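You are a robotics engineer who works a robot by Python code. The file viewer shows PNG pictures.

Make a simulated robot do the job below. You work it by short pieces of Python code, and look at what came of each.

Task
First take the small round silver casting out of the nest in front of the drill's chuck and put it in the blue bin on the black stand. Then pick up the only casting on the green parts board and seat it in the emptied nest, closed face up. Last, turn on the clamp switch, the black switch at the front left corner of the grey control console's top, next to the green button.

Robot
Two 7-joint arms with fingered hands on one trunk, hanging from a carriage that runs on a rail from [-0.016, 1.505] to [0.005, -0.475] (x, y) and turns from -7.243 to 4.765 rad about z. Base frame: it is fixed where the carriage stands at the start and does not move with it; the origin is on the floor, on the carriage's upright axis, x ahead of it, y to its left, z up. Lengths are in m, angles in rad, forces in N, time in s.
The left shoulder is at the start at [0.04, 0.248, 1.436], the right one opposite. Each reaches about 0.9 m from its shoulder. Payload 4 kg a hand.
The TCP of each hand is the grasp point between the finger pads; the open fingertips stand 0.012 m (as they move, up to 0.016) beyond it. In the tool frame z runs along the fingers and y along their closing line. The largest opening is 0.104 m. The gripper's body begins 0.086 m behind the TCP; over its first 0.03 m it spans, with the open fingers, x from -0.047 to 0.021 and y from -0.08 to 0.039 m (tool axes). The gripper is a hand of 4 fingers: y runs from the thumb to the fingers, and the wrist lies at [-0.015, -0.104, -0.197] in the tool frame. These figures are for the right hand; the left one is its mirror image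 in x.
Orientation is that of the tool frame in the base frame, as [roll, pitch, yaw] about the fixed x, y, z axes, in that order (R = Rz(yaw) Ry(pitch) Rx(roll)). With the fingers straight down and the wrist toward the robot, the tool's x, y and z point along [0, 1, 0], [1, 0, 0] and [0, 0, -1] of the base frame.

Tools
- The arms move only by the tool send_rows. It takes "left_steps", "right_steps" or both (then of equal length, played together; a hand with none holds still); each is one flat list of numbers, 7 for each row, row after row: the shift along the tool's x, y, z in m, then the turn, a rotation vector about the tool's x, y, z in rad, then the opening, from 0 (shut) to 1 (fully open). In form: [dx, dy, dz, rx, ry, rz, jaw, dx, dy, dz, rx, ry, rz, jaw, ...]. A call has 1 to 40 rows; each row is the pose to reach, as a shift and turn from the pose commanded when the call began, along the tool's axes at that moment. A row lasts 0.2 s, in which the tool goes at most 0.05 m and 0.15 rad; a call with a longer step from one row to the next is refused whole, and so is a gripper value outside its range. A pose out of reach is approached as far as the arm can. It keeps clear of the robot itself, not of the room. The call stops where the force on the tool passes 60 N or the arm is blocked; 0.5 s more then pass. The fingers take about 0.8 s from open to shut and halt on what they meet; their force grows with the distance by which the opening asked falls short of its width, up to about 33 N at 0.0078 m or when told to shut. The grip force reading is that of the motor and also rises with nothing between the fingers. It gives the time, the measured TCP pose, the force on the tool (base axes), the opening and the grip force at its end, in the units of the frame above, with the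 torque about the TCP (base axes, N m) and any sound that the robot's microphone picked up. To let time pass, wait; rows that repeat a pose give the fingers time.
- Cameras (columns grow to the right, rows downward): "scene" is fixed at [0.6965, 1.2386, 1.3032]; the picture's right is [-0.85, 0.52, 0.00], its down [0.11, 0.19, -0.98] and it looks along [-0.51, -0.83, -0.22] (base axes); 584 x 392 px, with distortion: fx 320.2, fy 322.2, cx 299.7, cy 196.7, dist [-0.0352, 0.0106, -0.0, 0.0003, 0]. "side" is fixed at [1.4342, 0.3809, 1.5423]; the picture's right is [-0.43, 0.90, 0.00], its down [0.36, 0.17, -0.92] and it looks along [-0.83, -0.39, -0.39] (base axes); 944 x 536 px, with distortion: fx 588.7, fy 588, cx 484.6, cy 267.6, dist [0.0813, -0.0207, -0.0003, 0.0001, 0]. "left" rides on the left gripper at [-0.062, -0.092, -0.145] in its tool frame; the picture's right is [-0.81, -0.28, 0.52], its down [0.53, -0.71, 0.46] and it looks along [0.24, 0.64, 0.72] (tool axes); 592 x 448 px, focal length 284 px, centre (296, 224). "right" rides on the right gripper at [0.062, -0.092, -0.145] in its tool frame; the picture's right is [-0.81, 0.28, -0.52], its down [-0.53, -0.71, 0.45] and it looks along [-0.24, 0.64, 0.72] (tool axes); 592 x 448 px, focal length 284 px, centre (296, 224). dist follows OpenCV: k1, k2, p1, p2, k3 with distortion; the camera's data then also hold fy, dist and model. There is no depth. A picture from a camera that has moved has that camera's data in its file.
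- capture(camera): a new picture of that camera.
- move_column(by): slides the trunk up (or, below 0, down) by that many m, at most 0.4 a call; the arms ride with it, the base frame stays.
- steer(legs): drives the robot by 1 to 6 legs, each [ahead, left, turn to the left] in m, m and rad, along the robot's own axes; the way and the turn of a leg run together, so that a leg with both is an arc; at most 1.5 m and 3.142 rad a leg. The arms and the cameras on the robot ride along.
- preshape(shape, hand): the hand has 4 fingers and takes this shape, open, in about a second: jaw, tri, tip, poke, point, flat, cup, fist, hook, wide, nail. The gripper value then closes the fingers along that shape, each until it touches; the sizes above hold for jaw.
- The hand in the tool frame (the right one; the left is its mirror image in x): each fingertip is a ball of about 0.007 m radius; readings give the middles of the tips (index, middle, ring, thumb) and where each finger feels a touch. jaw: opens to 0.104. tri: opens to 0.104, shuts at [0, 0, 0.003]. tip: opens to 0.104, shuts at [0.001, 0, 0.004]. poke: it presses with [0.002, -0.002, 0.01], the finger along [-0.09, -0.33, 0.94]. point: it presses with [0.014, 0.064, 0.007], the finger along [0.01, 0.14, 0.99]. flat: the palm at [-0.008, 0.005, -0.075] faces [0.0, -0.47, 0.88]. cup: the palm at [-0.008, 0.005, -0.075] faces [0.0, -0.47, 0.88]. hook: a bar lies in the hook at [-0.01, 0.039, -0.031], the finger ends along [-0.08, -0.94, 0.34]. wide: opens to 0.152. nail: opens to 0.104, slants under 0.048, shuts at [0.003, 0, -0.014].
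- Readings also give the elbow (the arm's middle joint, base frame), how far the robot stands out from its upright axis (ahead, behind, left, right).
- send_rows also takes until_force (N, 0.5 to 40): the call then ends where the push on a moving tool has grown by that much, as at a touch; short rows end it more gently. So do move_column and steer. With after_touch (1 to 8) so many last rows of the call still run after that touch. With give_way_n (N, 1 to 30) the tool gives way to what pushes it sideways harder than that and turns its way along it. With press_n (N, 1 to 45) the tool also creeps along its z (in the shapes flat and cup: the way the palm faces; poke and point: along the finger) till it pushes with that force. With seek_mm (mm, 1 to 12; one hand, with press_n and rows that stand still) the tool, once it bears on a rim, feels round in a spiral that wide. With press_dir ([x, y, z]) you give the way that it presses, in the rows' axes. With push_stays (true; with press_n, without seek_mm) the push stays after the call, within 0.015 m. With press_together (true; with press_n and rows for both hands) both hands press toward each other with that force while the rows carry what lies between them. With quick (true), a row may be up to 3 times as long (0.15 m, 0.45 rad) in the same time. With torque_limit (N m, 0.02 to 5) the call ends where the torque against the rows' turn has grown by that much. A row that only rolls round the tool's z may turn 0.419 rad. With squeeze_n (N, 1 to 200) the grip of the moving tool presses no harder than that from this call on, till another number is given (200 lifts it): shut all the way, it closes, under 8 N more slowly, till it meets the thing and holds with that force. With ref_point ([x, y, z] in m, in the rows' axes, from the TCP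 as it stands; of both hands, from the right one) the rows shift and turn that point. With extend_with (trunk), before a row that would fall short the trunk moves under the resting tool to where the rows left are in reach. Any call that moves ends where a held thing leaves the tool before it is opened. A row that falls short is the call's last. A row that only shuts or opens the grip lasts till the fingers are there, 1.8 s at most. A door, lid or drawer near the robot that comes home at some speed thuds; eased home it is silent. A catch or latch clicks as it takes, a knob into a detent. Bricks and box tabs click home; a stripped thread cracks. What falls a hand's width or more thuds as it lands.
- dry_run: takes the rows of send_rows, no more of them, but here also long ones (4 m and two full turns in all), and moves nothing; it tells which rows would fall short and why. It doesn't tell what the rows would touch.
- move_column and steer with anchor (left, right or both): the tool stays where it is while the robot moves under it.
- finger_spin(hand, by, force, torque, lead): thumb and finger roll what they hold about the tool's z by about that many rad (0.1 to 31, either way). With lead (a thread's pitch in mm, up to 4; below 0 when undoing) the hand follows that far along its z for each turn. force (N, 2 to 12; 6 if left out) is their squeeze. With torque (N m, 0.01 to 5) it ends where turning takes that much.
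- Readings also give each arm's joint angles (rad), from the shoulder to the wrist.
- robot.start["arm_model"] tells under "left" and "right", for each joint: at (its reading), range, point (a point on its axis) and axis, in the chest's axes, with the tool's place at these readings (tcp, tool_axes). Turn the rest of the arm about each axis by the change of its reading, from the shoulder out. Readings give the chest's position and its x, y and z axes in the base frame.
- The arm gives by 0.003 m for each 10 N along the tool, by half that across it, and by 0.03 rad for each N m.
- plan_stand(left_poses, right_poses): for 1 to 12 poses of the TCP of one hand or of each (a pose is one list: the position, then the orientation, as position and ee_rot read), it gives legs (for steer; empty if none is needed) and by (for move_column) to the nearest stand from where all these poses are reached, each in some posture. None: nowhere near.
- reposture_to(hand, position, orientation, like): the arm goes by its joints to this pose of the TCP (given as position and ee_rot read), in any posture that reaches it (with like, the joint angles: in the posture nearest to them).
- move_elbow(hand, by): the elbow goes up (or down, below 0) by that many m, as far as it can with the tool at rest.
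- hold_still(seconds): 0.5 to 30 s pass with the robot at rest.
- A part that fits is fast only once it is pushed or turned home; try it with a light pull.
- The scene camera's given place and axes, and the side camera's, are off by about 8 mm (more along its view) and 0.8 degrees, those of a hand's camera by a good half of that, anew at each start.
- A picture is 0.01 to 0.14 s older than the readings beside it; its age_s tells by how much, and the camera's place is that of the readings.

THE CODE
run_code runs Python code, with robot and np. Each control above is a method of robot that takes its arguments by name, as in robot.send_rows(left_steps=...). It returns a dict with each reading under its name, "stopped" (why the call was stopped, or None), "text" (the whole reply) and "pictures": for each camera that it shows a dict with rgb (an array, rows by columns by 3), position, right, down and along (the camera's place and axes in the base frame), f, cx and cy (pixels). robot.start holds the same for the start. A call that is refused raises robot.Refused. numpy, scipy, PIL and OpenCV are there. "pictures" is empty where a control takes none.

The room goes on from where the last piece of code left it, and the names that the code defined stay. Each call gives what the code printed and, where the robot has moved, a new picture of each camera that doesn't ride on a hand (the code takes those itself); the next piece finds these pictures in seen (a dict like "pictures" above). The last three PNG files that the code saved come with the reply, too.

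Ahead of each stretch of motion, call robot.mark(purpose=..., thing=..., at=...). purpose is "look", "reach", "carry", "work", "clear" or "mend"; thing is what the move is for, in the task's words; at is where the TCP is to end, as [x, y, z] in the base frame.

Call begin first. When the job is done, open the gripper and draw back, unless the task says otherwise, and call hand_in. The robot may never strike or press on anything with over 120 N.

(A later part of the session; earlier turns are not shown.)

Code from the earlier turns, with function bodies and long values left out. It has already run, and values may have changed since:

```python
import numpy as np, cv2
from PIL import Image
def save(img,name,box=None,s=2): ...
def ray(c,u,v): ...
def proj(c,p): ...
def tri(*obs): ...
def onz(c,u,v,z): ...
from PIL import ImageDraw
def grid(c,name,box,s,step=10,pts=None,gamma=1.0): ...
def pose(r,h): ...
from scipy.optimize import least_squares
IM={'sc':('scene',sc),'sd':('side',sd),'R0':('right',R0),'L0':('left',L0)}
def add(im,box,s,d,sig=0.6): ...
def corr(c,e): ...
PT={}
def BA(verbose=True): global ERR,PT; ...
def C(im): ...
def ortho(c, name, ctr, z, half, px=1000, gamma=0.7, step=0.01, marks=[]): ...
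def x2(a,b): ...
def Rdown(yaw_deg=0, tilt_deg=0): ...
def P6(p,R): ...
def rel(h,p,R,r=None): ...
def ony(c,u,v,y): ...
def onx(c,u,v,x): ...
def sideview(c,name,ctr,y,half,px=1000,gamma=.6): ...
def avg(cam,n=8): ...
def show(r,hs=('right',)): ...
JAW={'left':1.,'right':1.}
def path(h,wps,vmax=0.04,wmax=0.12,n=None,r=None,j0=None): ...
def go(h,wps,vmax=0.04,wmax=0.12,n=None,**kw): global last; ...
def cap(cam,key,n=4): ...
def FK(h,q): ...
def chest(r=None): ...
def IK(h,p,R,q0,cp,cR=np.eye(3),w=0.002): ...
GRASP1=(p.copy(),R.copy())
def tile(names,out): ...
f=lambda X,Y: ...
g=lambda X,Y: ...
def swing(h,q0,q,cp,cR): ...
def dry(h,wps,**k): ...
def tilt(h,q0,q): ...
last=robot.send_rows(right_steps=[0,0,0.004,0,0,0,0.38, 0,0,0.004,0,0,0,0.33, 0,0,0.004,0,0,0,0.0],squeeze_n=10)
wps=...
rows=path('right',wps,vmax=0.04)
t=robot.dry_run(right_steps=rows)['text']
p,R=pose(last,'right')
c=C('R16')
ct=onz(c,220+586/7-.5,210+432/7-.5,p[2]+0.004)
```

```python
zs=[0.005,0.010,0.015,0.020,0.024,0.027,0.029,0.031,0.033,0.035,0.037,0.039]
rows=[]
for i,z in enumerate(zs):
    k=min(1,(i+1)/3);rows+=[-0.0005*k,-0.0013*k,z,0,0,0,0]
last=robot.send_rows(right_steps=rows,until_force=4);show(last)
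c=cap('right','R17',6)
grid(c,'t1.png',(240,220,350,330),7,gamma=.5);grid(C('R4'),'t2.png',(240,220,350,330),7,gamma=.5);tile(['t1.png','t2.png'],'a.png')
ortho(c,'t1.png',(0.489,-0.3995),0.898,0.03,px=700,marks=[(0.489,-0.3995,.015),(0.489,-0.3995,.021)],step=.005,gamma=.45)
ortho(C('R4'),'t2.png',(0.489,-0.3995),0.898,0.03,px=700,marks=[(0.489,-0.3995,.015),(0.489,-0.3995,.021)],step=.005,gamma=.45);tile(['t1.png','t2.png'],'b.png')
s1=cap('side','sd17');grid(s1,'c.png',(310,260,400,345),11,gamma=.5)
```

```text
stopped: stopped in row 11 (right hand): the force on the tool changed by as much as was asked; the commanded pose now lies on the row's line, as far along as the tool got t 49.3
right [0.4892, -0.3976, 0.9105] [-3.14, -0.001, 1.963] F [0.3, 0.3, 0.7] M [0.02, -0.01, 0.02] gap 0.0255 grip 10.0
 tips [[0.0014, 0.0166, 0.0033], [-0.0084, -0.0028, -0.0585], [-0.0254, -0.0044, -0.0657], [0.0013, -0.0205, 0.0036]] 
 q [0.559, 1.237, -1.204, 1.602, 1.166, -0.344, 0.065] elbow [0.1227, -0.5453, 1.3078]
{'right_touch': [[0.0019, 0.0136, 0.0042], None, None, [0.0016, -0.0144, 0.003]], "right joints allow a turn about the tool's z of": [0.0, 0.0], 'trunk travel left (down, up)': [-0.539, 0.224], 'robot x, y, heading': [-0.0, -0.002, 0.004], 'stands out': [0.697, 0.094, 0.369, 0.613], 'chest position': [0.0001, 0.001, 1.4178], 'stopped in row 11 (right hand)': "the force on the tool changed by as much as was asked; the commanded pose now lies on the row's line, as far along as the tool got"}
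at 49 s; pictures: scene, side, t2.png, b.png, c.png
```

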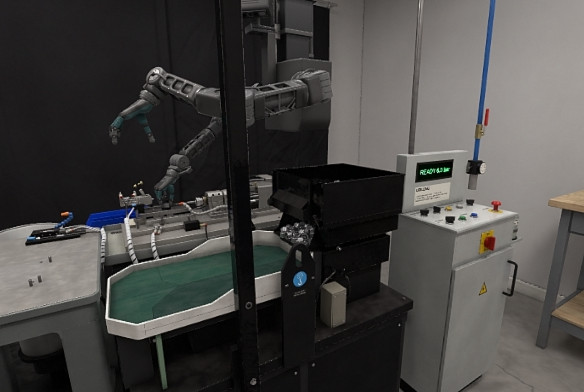

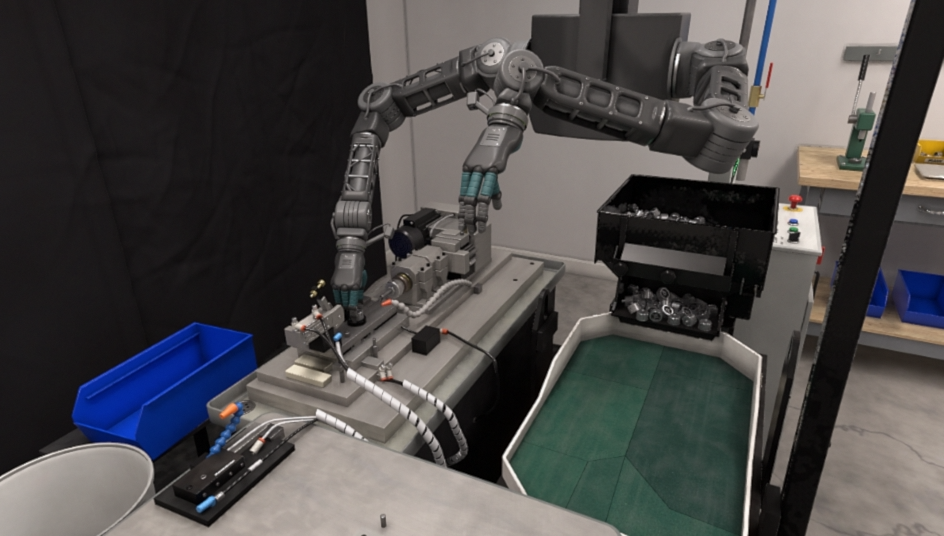

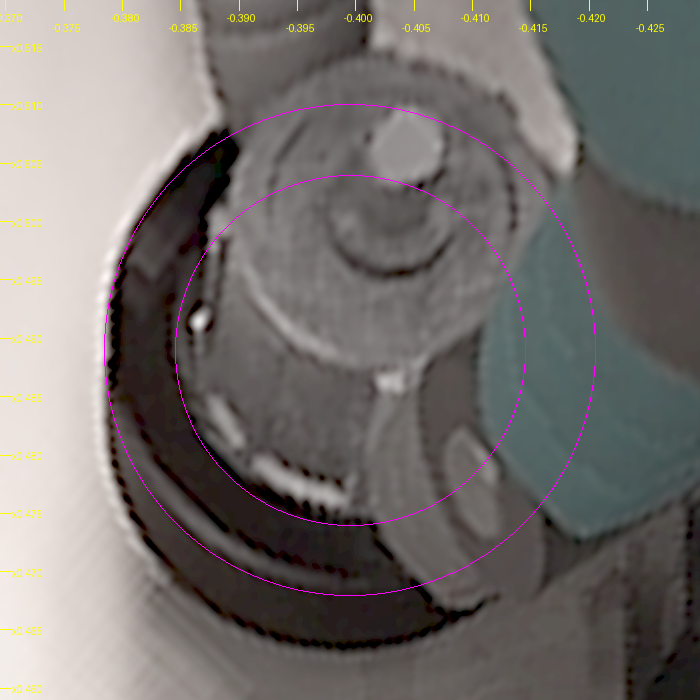

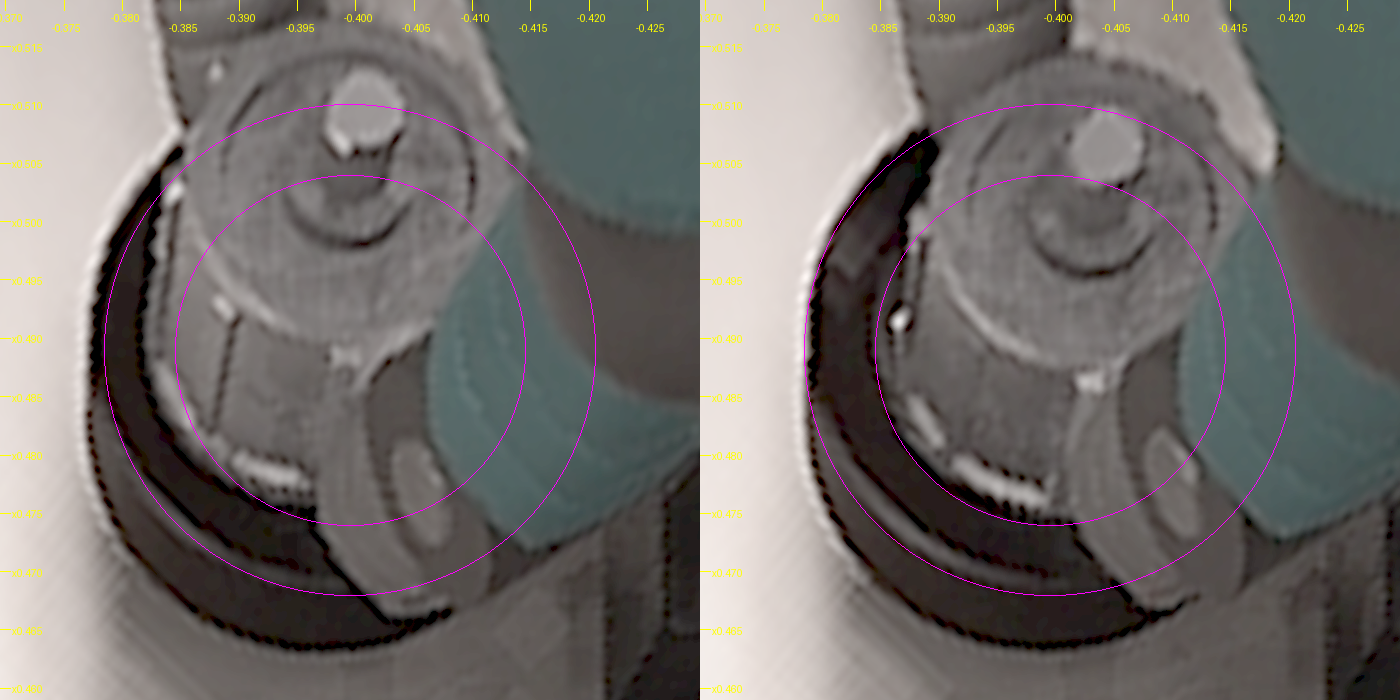

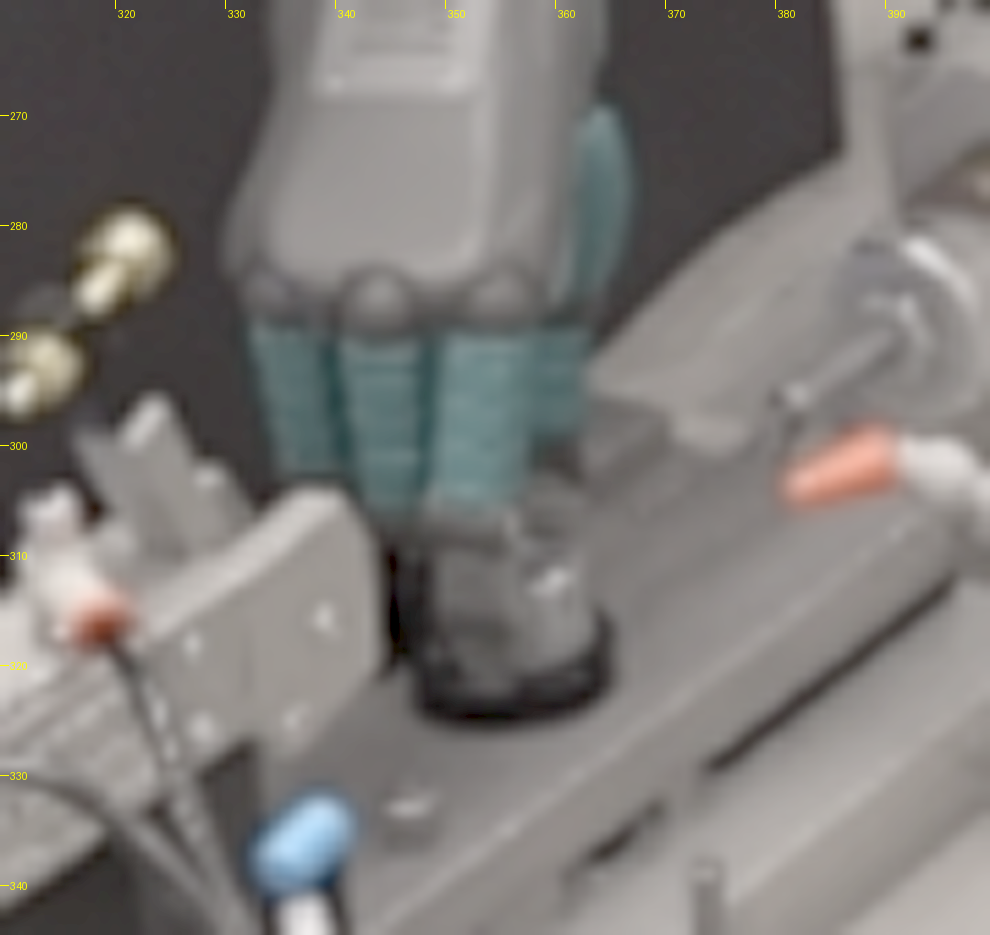

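```python
rows=[-0.001,-0.0007,-0.0003,0,0,0,0, -0.002,-0.0014,-0.0003,0,0,0,0]
for z in (0.0005,0.0015,0.0025,0.0035,0.0045,0.0055): rows+=[-0.002,-0.0014,z,0,0,0,0]
last=robot.send_rows(right_steps=rows,until_force=4);show(last)
c=cap('right','R18',6)
ortho(c,'t1.png',(0.489,-0.3995),0.898,0.03,px=700,marks=[(0.489,-0.3995,.015),(0.489,-0.3995,.021)],step=.005,gamma=.45)
ortho(C('R4'),'t2.png',(0.489,-0.3995),0.898,0.03,px=700,marks=[(0.489,-0.3995,.015),(0.489,-0.3995,.021)],step=.005,gamma=.45);tile(['t1.png','t2.png'],'b.png')
s1=cap('side','sd18');grid(s1,'c.png',(310,260,400,345),11,gamma=.5)
```

```text
stopped: stopped in row 7 (right hand): the force on the tool changed by as much as was asked; the commanded pose now lies on the row's line, as far along as the tool got t 51.1
right [0.4897, -0.4018, 0.9111] [3.142, -0.001, 1.963] F [0.0, -0.1, 0.4] M [0.0, -0.01, 0.01] gap 0.0248 grip 10.0
 tips [[0.0014, 0.0166, 0.0033], [-0.0084, -0.0028, -0.0585], [-0.0254, -0.0044, -0.0657], [-0.001, -0.0199, 0.0031]] 
 q [0.56, 1.239, -1.206, 1.595, 1.19, -0.339, 0.038] elbow [0.1233, -0.5432, 1.31]
{'right_touch': [[0.0008, 0.0142, 0.0039], None, None, [0.0017, -0.0154, 0.0031]], "right joints allow a turn about the tool's z of": [0.0, 0.0], 'trunk travel left (down, up)': [-0.54, 0.223], 'robot x, y, heading': [-0.0, -0.002, 0.004], 'stands out': [0.697, 0.094, 0.369, 0.613], 'chest position': [0.0001, 0.001, 1.4178], 'stopped in row 7 (right hand)': "the force on the tool changed by as much as was asked; the commanded pose now lies on the row's line, as far along as the tool got"}
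at 51 s; pictures: scene, side, t2.png, b.png, c.png
```

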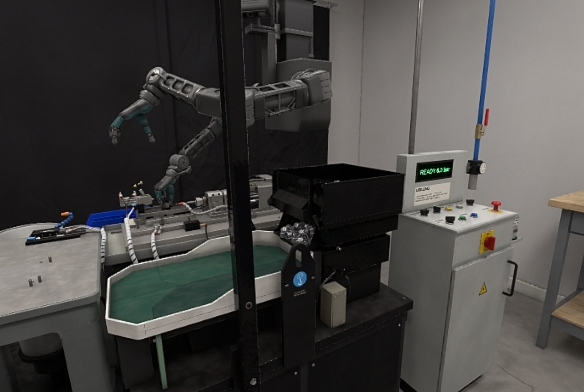

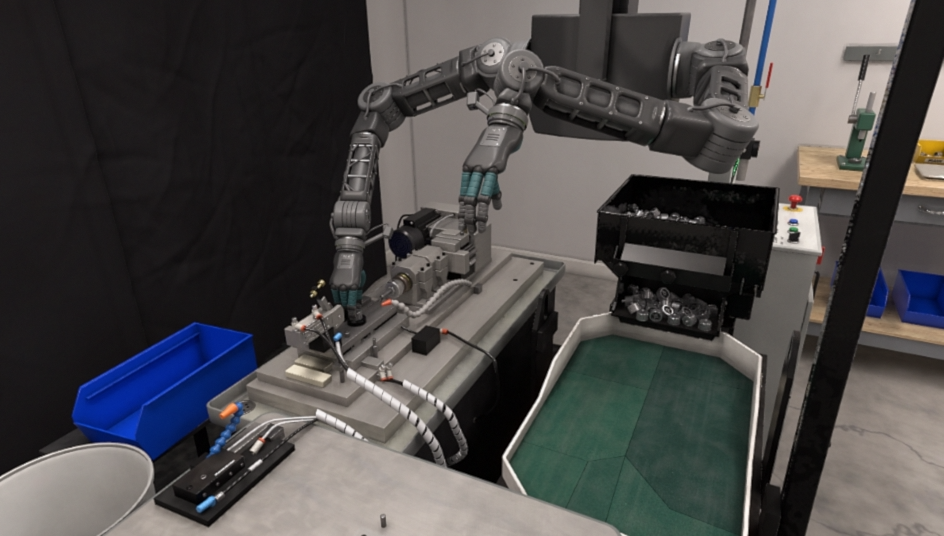

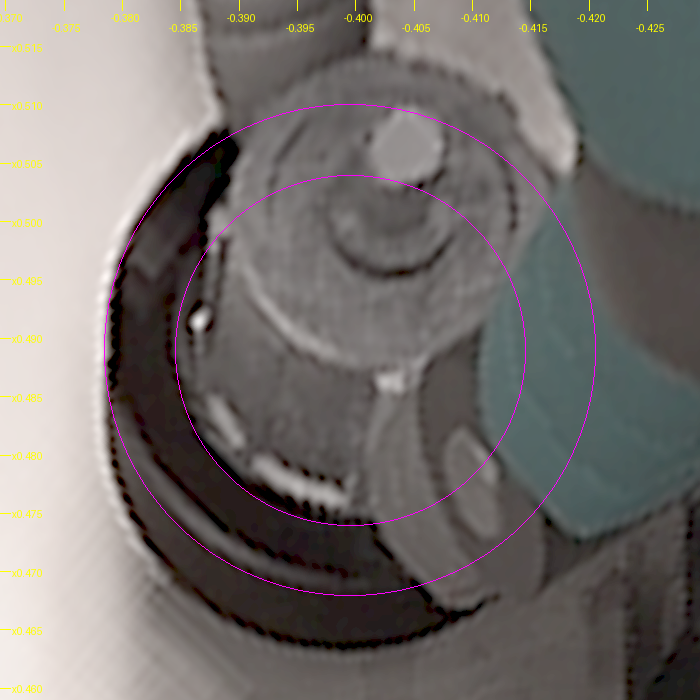

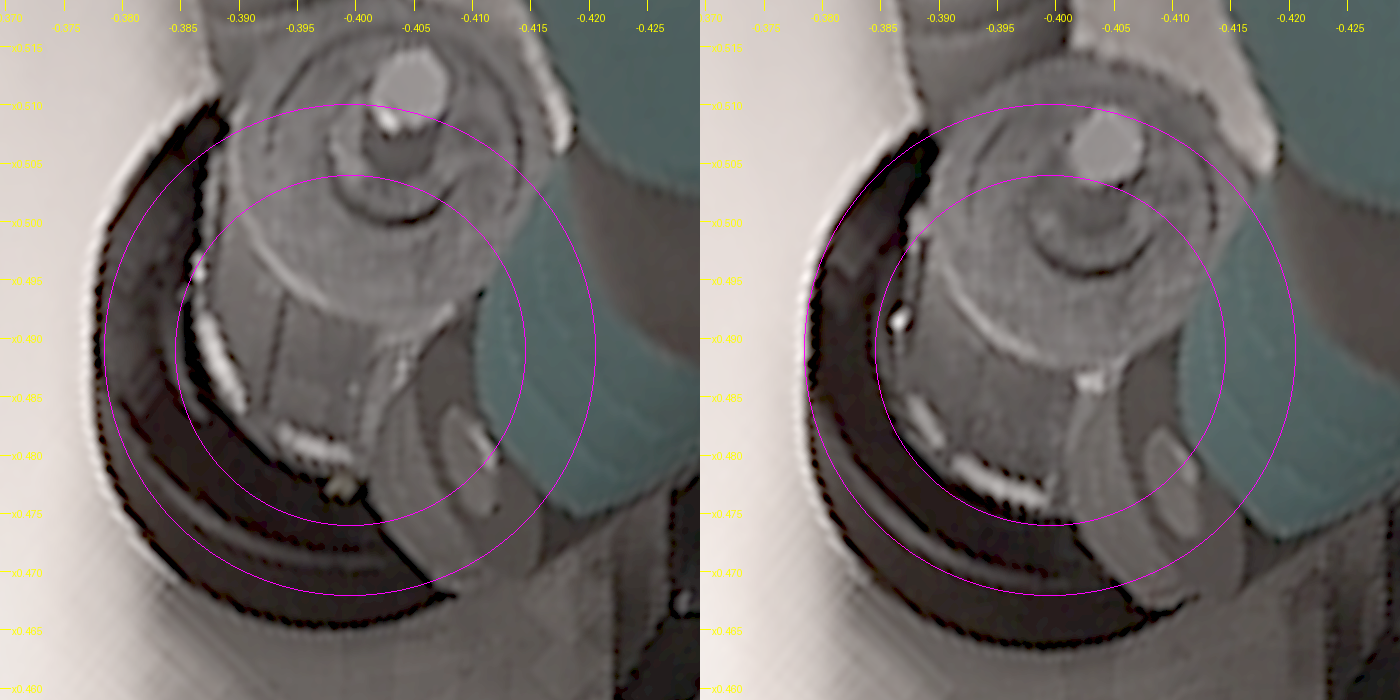

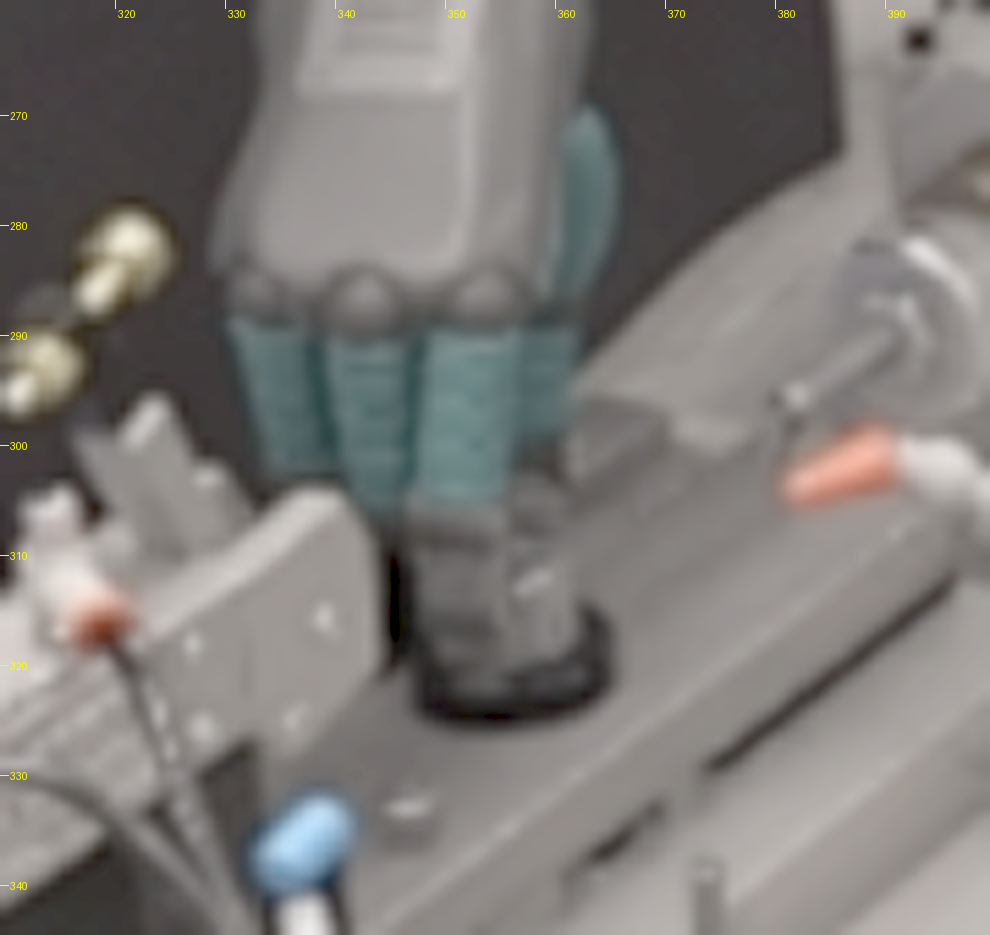

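```python
g4=cv2.cvtColor(IM['R4'][1]['rgb'],cv2.COLOR_RGB2GRAY)
mask=np.zeros_like(g4);cv2.fillPoly(mask,[np.array([[5,5],[400,5],[400,120],[345,140],[318,200],[285,240],[245,250],[240,320],[290,345],[370,350],[400,440],[5,440]])],255)
F4=cv2.goodFeaturesToTrack(g4,60,0.02,12,mask=mask)
im=Image.fromarray(cv2.resize(IM['R4'][1]['rgb'],None,fx=2.5,fy=2.5,interpolation=cv2.INTER_CUBIC));d=ImageDraw.Draw(im)
for i,(u,v) in enumerate(F4[:,0]):
    d.ellipse([u*2.5-2,v*2.5-2,u*2.5+4,v*2.5+4],fill=(255,0,255));d.text((u*2.5+5,v*2.5),str(i),fill=(255,255,0))
im.save('a.png')
for k in ['R4','R17','R18']: grid(C(k),'t_%s.png'%k,(245,235,325,325),7,gamma=.45)
tile(['t_R4.png','t_R17.png','t_R18.png'],'b.png')
```

```text
at 51 s; pictures: t_R17.png, t_R18.png, b.png
```

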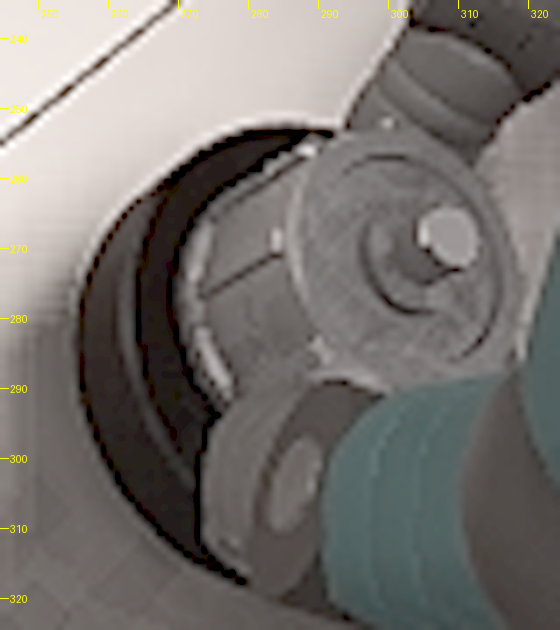

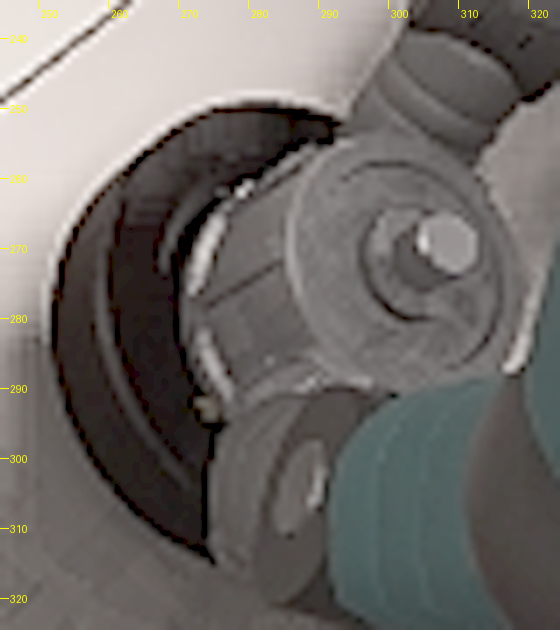

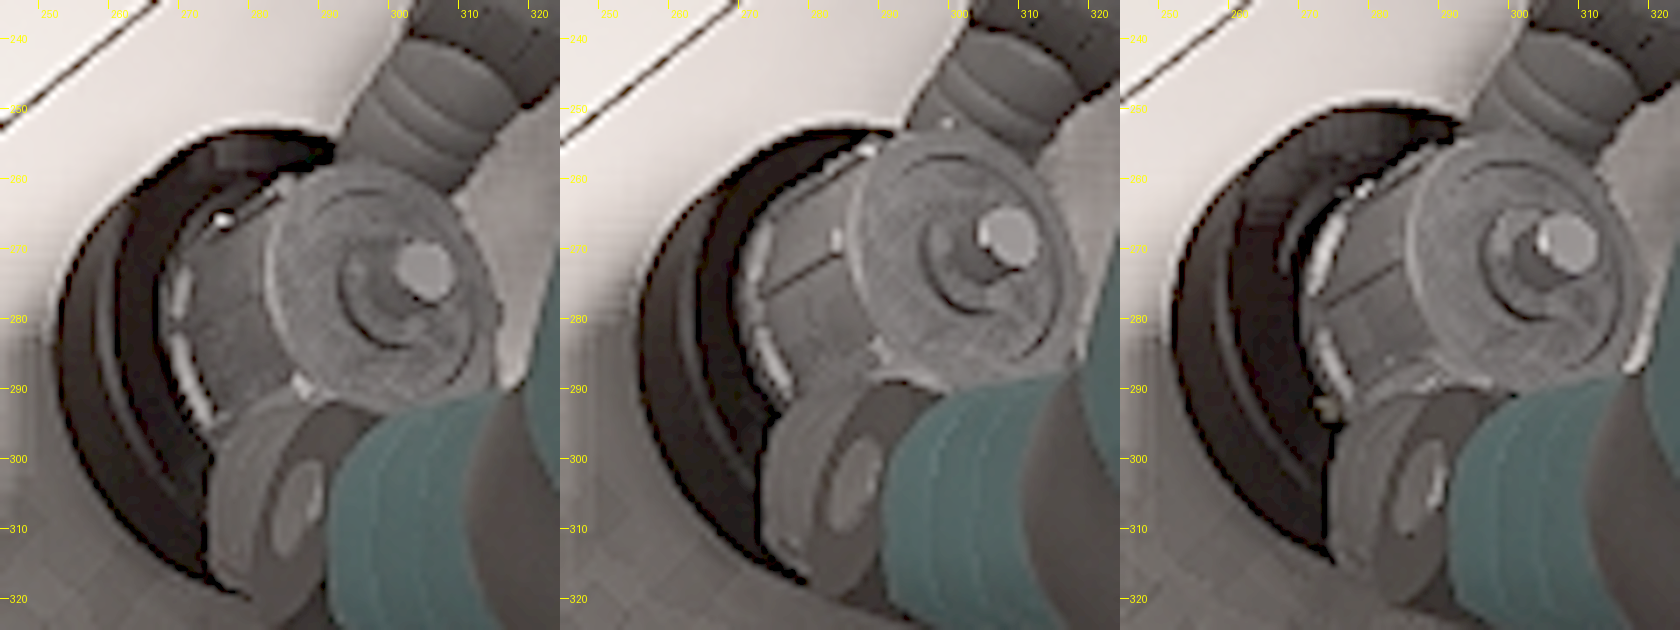

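View /workdir/runs/start0/a.png

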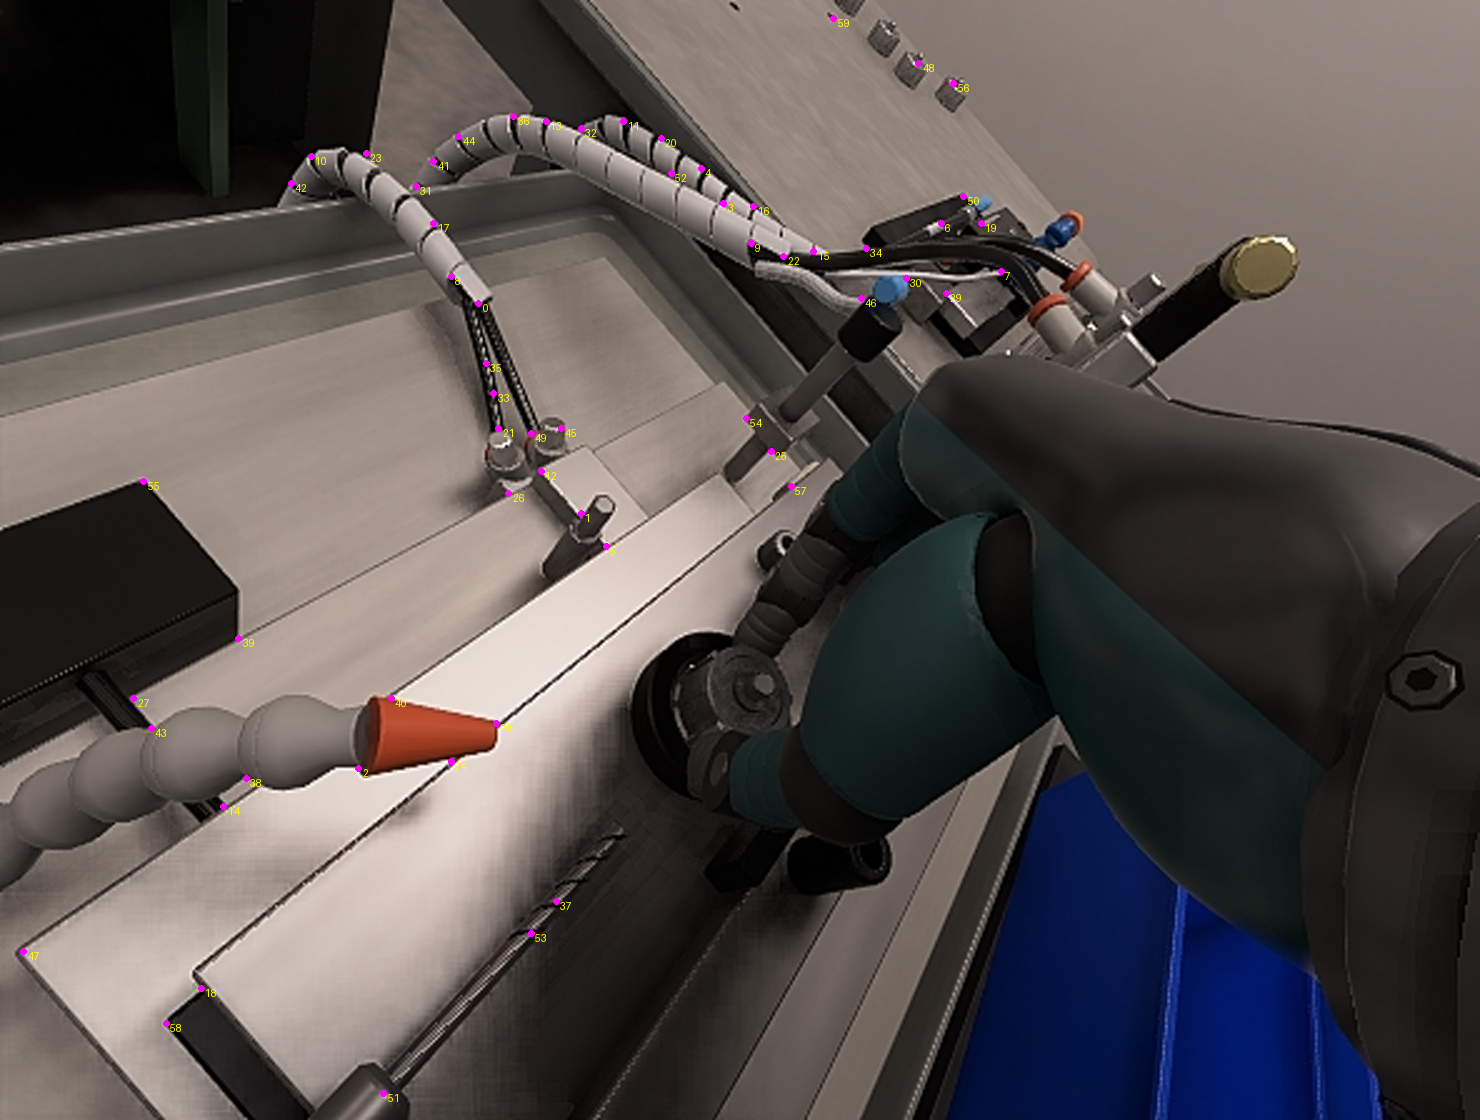

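```python
Zf={0:.85,8:.85,17:.85,10:.82,36:.85,13:.86,9:.89,11:.85,20:.865,4:.865,48:.866,56:.866,59:.853,50:.86,21:.84,45:.85,26:.83,12:.84,55:.844,47:.86,58:.865,18:.885,51:.92,37:.92,53:.92,2:.915,54:.885,46:.93,39:.82}
ids=list(Zf);uv=F4[ids,0].astype(np.float32)
extra=np.array([[600/2.5,505/2.5],[868/2.5,856/2.5],[1262/2.5,268/2.5],[890/2.5,290/2.5],[1048/2.5,306/2.5],[615/2.5,833/2.5]],np.float32);ez=[PT['post'][2],0.925,1.03,0.945,0.978,0.92]
uv=np.vstack([uv,extra]);zz=[Zf[i] for i in ids]+ez
X=np.array([(lambda o,d:o+d*(z-o[2])/d[2])(*ray(C('R4'),*u)) for u,z in zip(uv.astype(float),zz)])
def relpose(key):
    g=cv2.cvtColor(IM[key][1]['rgb'],cv2.COLOR_RGB2GRAY)
    init=proj(C(key),X).astype(np.float32)
    q,stt,err=cv2.calcOpticalFlowPyrLK(g4,g,uv.reshape(-1,1,2),init.reshape(-1,1,2).copy(),winSize=(13,13),maxLevel=1,flags=cv2.OPTFLOW_USE_INITIAL_FLOW)
    q=q[:,0];ok=stt[:,0]==1
    s=least_squares(lambda e:(proj(corr(C(key),e),X[ok])-q[ok]).ravel(),np.zeros(6),loss='soft_l1',f_scale=.2,x_scale=.001)
    c=corr(C(key),s.x);print(key,'fix',(c['position']-C(key)['position']).round(4),s.x[3:].round(4),'med res',np.median(abs(s.fun)).round(2))
    M=lambda c:np.stack([c['right'],c['down'],c['along']],1)
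    c4=C('R4');t=M(c4).T@(GRASP1[0]-c4['position']);print('  TCP',(c['position']+M(c)@t).round(4),'vs first',GRASP1[0]);return c
CF={k:relpose(k) for k in ['R3','R17','R18']};CF['R4']=C('R4')
for k,(X_,Y_) in dict(R4=(417-35,392-105),R17=(963-560,252),R18=(1521-1120,260)).items():
    u,v=245+X_/7-.5,235+Y_/7-.5
    print(k,[onz(CF[k],u,v,z) for z in (0.9124,0.9144,0.916)])
print('R3',onz(CF['R3'],220+481/6-.5,190+493/6-.5,0.9124))
```

```text
R3 fix [-0.0006 -0.0003  0.0013] [-0.0015  0.0007  0.0011] med res 0.1
  TCP [ 0.4876 -0.4008  0.9101] vs first [ 0.4902 -0.3989  0.9104]
R17 fix [-0.0003 -0.0016  0.0011] [-0.0006 -0.0005  0.0012] med res 0.09
  TCP [ 0.4884 -0.3978  0.9102] vs first [ 0.4902 -0.3989  0.9104]
R18 fix [-0.0017 -0.0009  0.0006] [-0.0019 -0.0003  0.0003] med res 0.14
  TCP [ 0.4889 -0.4008  0.9102] vs first [ 0.4902 -0.3989  0.9104]
R4 [array([ 0.4899, -0.3997,  0.9124]), array([ 0.4884, -0.3993,  0.9144]), array([ 0.4872, -0.399 ,  0.916 ])]
R17 [array([ 0.4924, -0.3978,  0.9124]), array([ 0.4908, -0.3975,  0.9144]), array([ 0.4896, -0.3972,  0.916 ])]
R18 [array([ 0.4921, -0.4011,  0.9124]), array([ 0.4905, -0.4008,  0.9144]), array([ 0.4893, -0.4005,  0.916 ])]
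R3 [ 0.4894 -0.4001  0.9124]
at 51 s; pictures: none, as the robot has not moved
```

```python
rows=[]
for k in (0.4,0.8,1,1,1): rows+=[0.0011*k,-0.0012*k,0,0,0,0,0]
last=robot.send_rows(right_steps=rows,press_n=3);show(last)
c=cap('right','R19',6);CF['R19']=relpose('R19')
for k in ['R4','R18','R19']: grid(C(k),'t_%s.png'%k,(245,235,325,325),7,gamma=.45)
tile(['t_R4.png','t_R18.png','t_R19.png'],'b.png')
```

```text
stopped: None t 52.4
right [0.4885, -0.4003, 0.9093] [3.137, -0.002, 1.964] F [0.6, -0.3, 2.8] M [0.04, -0.05, -0.02] gap 0.0249 grip 10.3
 tips [[0.0014, 0.0166, 0.0033], [-0.0084, -0.0028, -0.0585], [-0.0254, -0.0044, -0.0657], [-0.001, -0.0199, 0.0031]] 
 q [0.555, 1.241, -1.204, 1.6, 1.18, -0.335, 0.051] elbow [0.1222, -0.5443, 1.3102]
{'left_mean force': [0.02, 0.29, -0.14], 'right_mean force': [0.21, -0.08, 2.83], 'right_touch': [[0.0012, 0.0141, 0.0055], None, None, [0.0, -0.0137, 0.0034]], "right joints allow a turn about the tool's z of": [0.0, 0.0], 'trunk travel left (down, up)': [-0.54, 0.223], 'robot x, y, heading': [-0.0, -0.002, 0.004], 'stands out': [0.697, 0.094, 0.369, 0.614], 'chest position': [0.0003, 0.0009, 1.4178]}
R19 fix [ 0.0012 -0.0013 -0.0002] [-0.0011 -0.0001  0.0016] med res 0.1
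  TCP [ 0.4879 -0.4004  0.91  ] vs first [ 0.4902 -0.3989  0.9104]
at 52 s; pictures: scene, side, t_R18.png, t_R19.png, b.png
```

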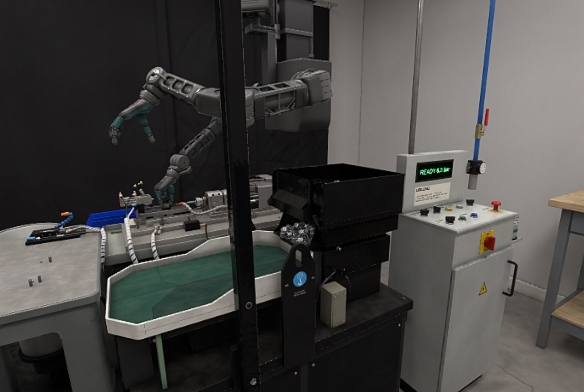

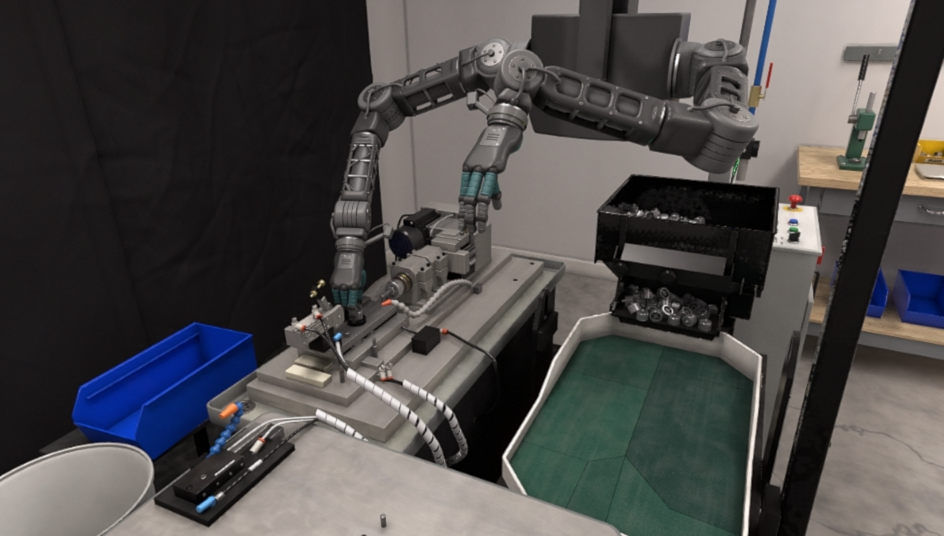

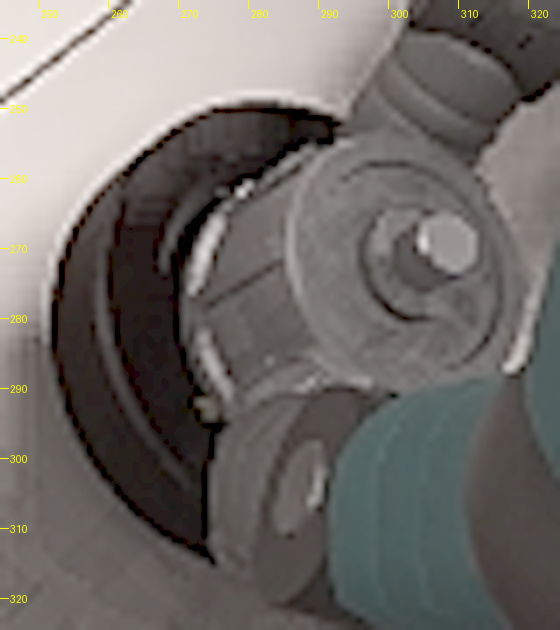

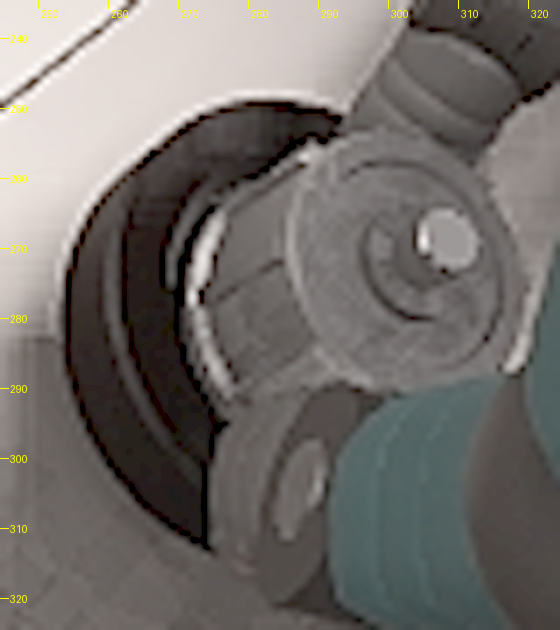

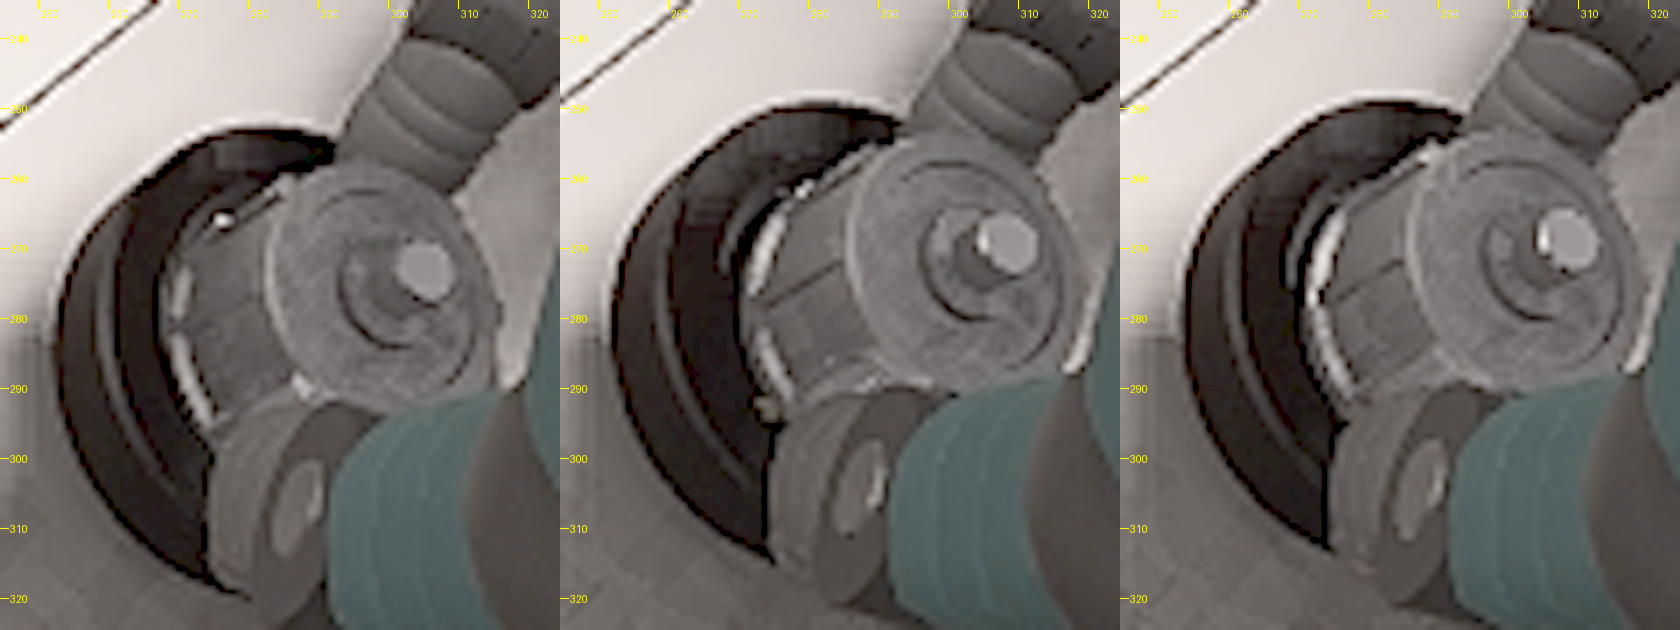

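```python
robot.mark(purpose='clear',thing='casting in the nest',at=[0.47,-0.39,1.0])
last=robot.send_rows(right_steps=[0,0,-0.0005,0,0,0,0.30, 0,0,-0.001,0,0,0,0.38]);JAW['right']=.38;show(last)
c=cap('right','R20',6);CF['R20']=relpose('R20')
for k in ['R3','R20']: 
    ortho(CF[k],'t_%s.png'%k,(0.4894,-0.400),0.9124,0.035,px=750,marks=[(0.4894,-0.4,.012)],step=.005,gamma=.45)
tile(['t_R3.png','t_R20.png'],'b.png')
```

```text
stopped: None t 53.9
right [0.487, -0.4007, 0.9098] [3.14, -0.002, 1.964] F [-0.3, -0.4, -0.8] M [0.02, 0.02, -0.01] gap 0.0407 grip 0.0
 tips [[0.0003, 0.0275, 0.0036], [-0.0091, -0.0045, -0.0478], [-0.0244, -0.0073, -0.0556], [-0.0006, -0.0281, 0.0032]] 
 q [0.553, 1.244, -1.206, 1.604, 1.176, -0.337, 0.054] elbow [0.1228, -0.5423, 1.3107]
{"right joints allow a turn about the tool's z of": [0.0, 0.0], 'trunk travel left (down, up)': [-0.54, 0.223], 'robot x, y, heading': [-0.0, -0.002, 0.004], 'stands out': [0.697, 0.094, 0.369, 0.614], 'chest position': [0.0001, 0.001, 1.4178]}
R20 fix [ 0.0005 -0.0009  0.0002] [-0.0019 -0.0003 -0.0009] med res 0.16
  TCP [ 0.4856 -0.4005  0.9099] vs first [ 0.4902 -0.3989  0.9104]
at 54 s; pictures: scene, side, t_R3.png, t_R20.png, b.png
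```

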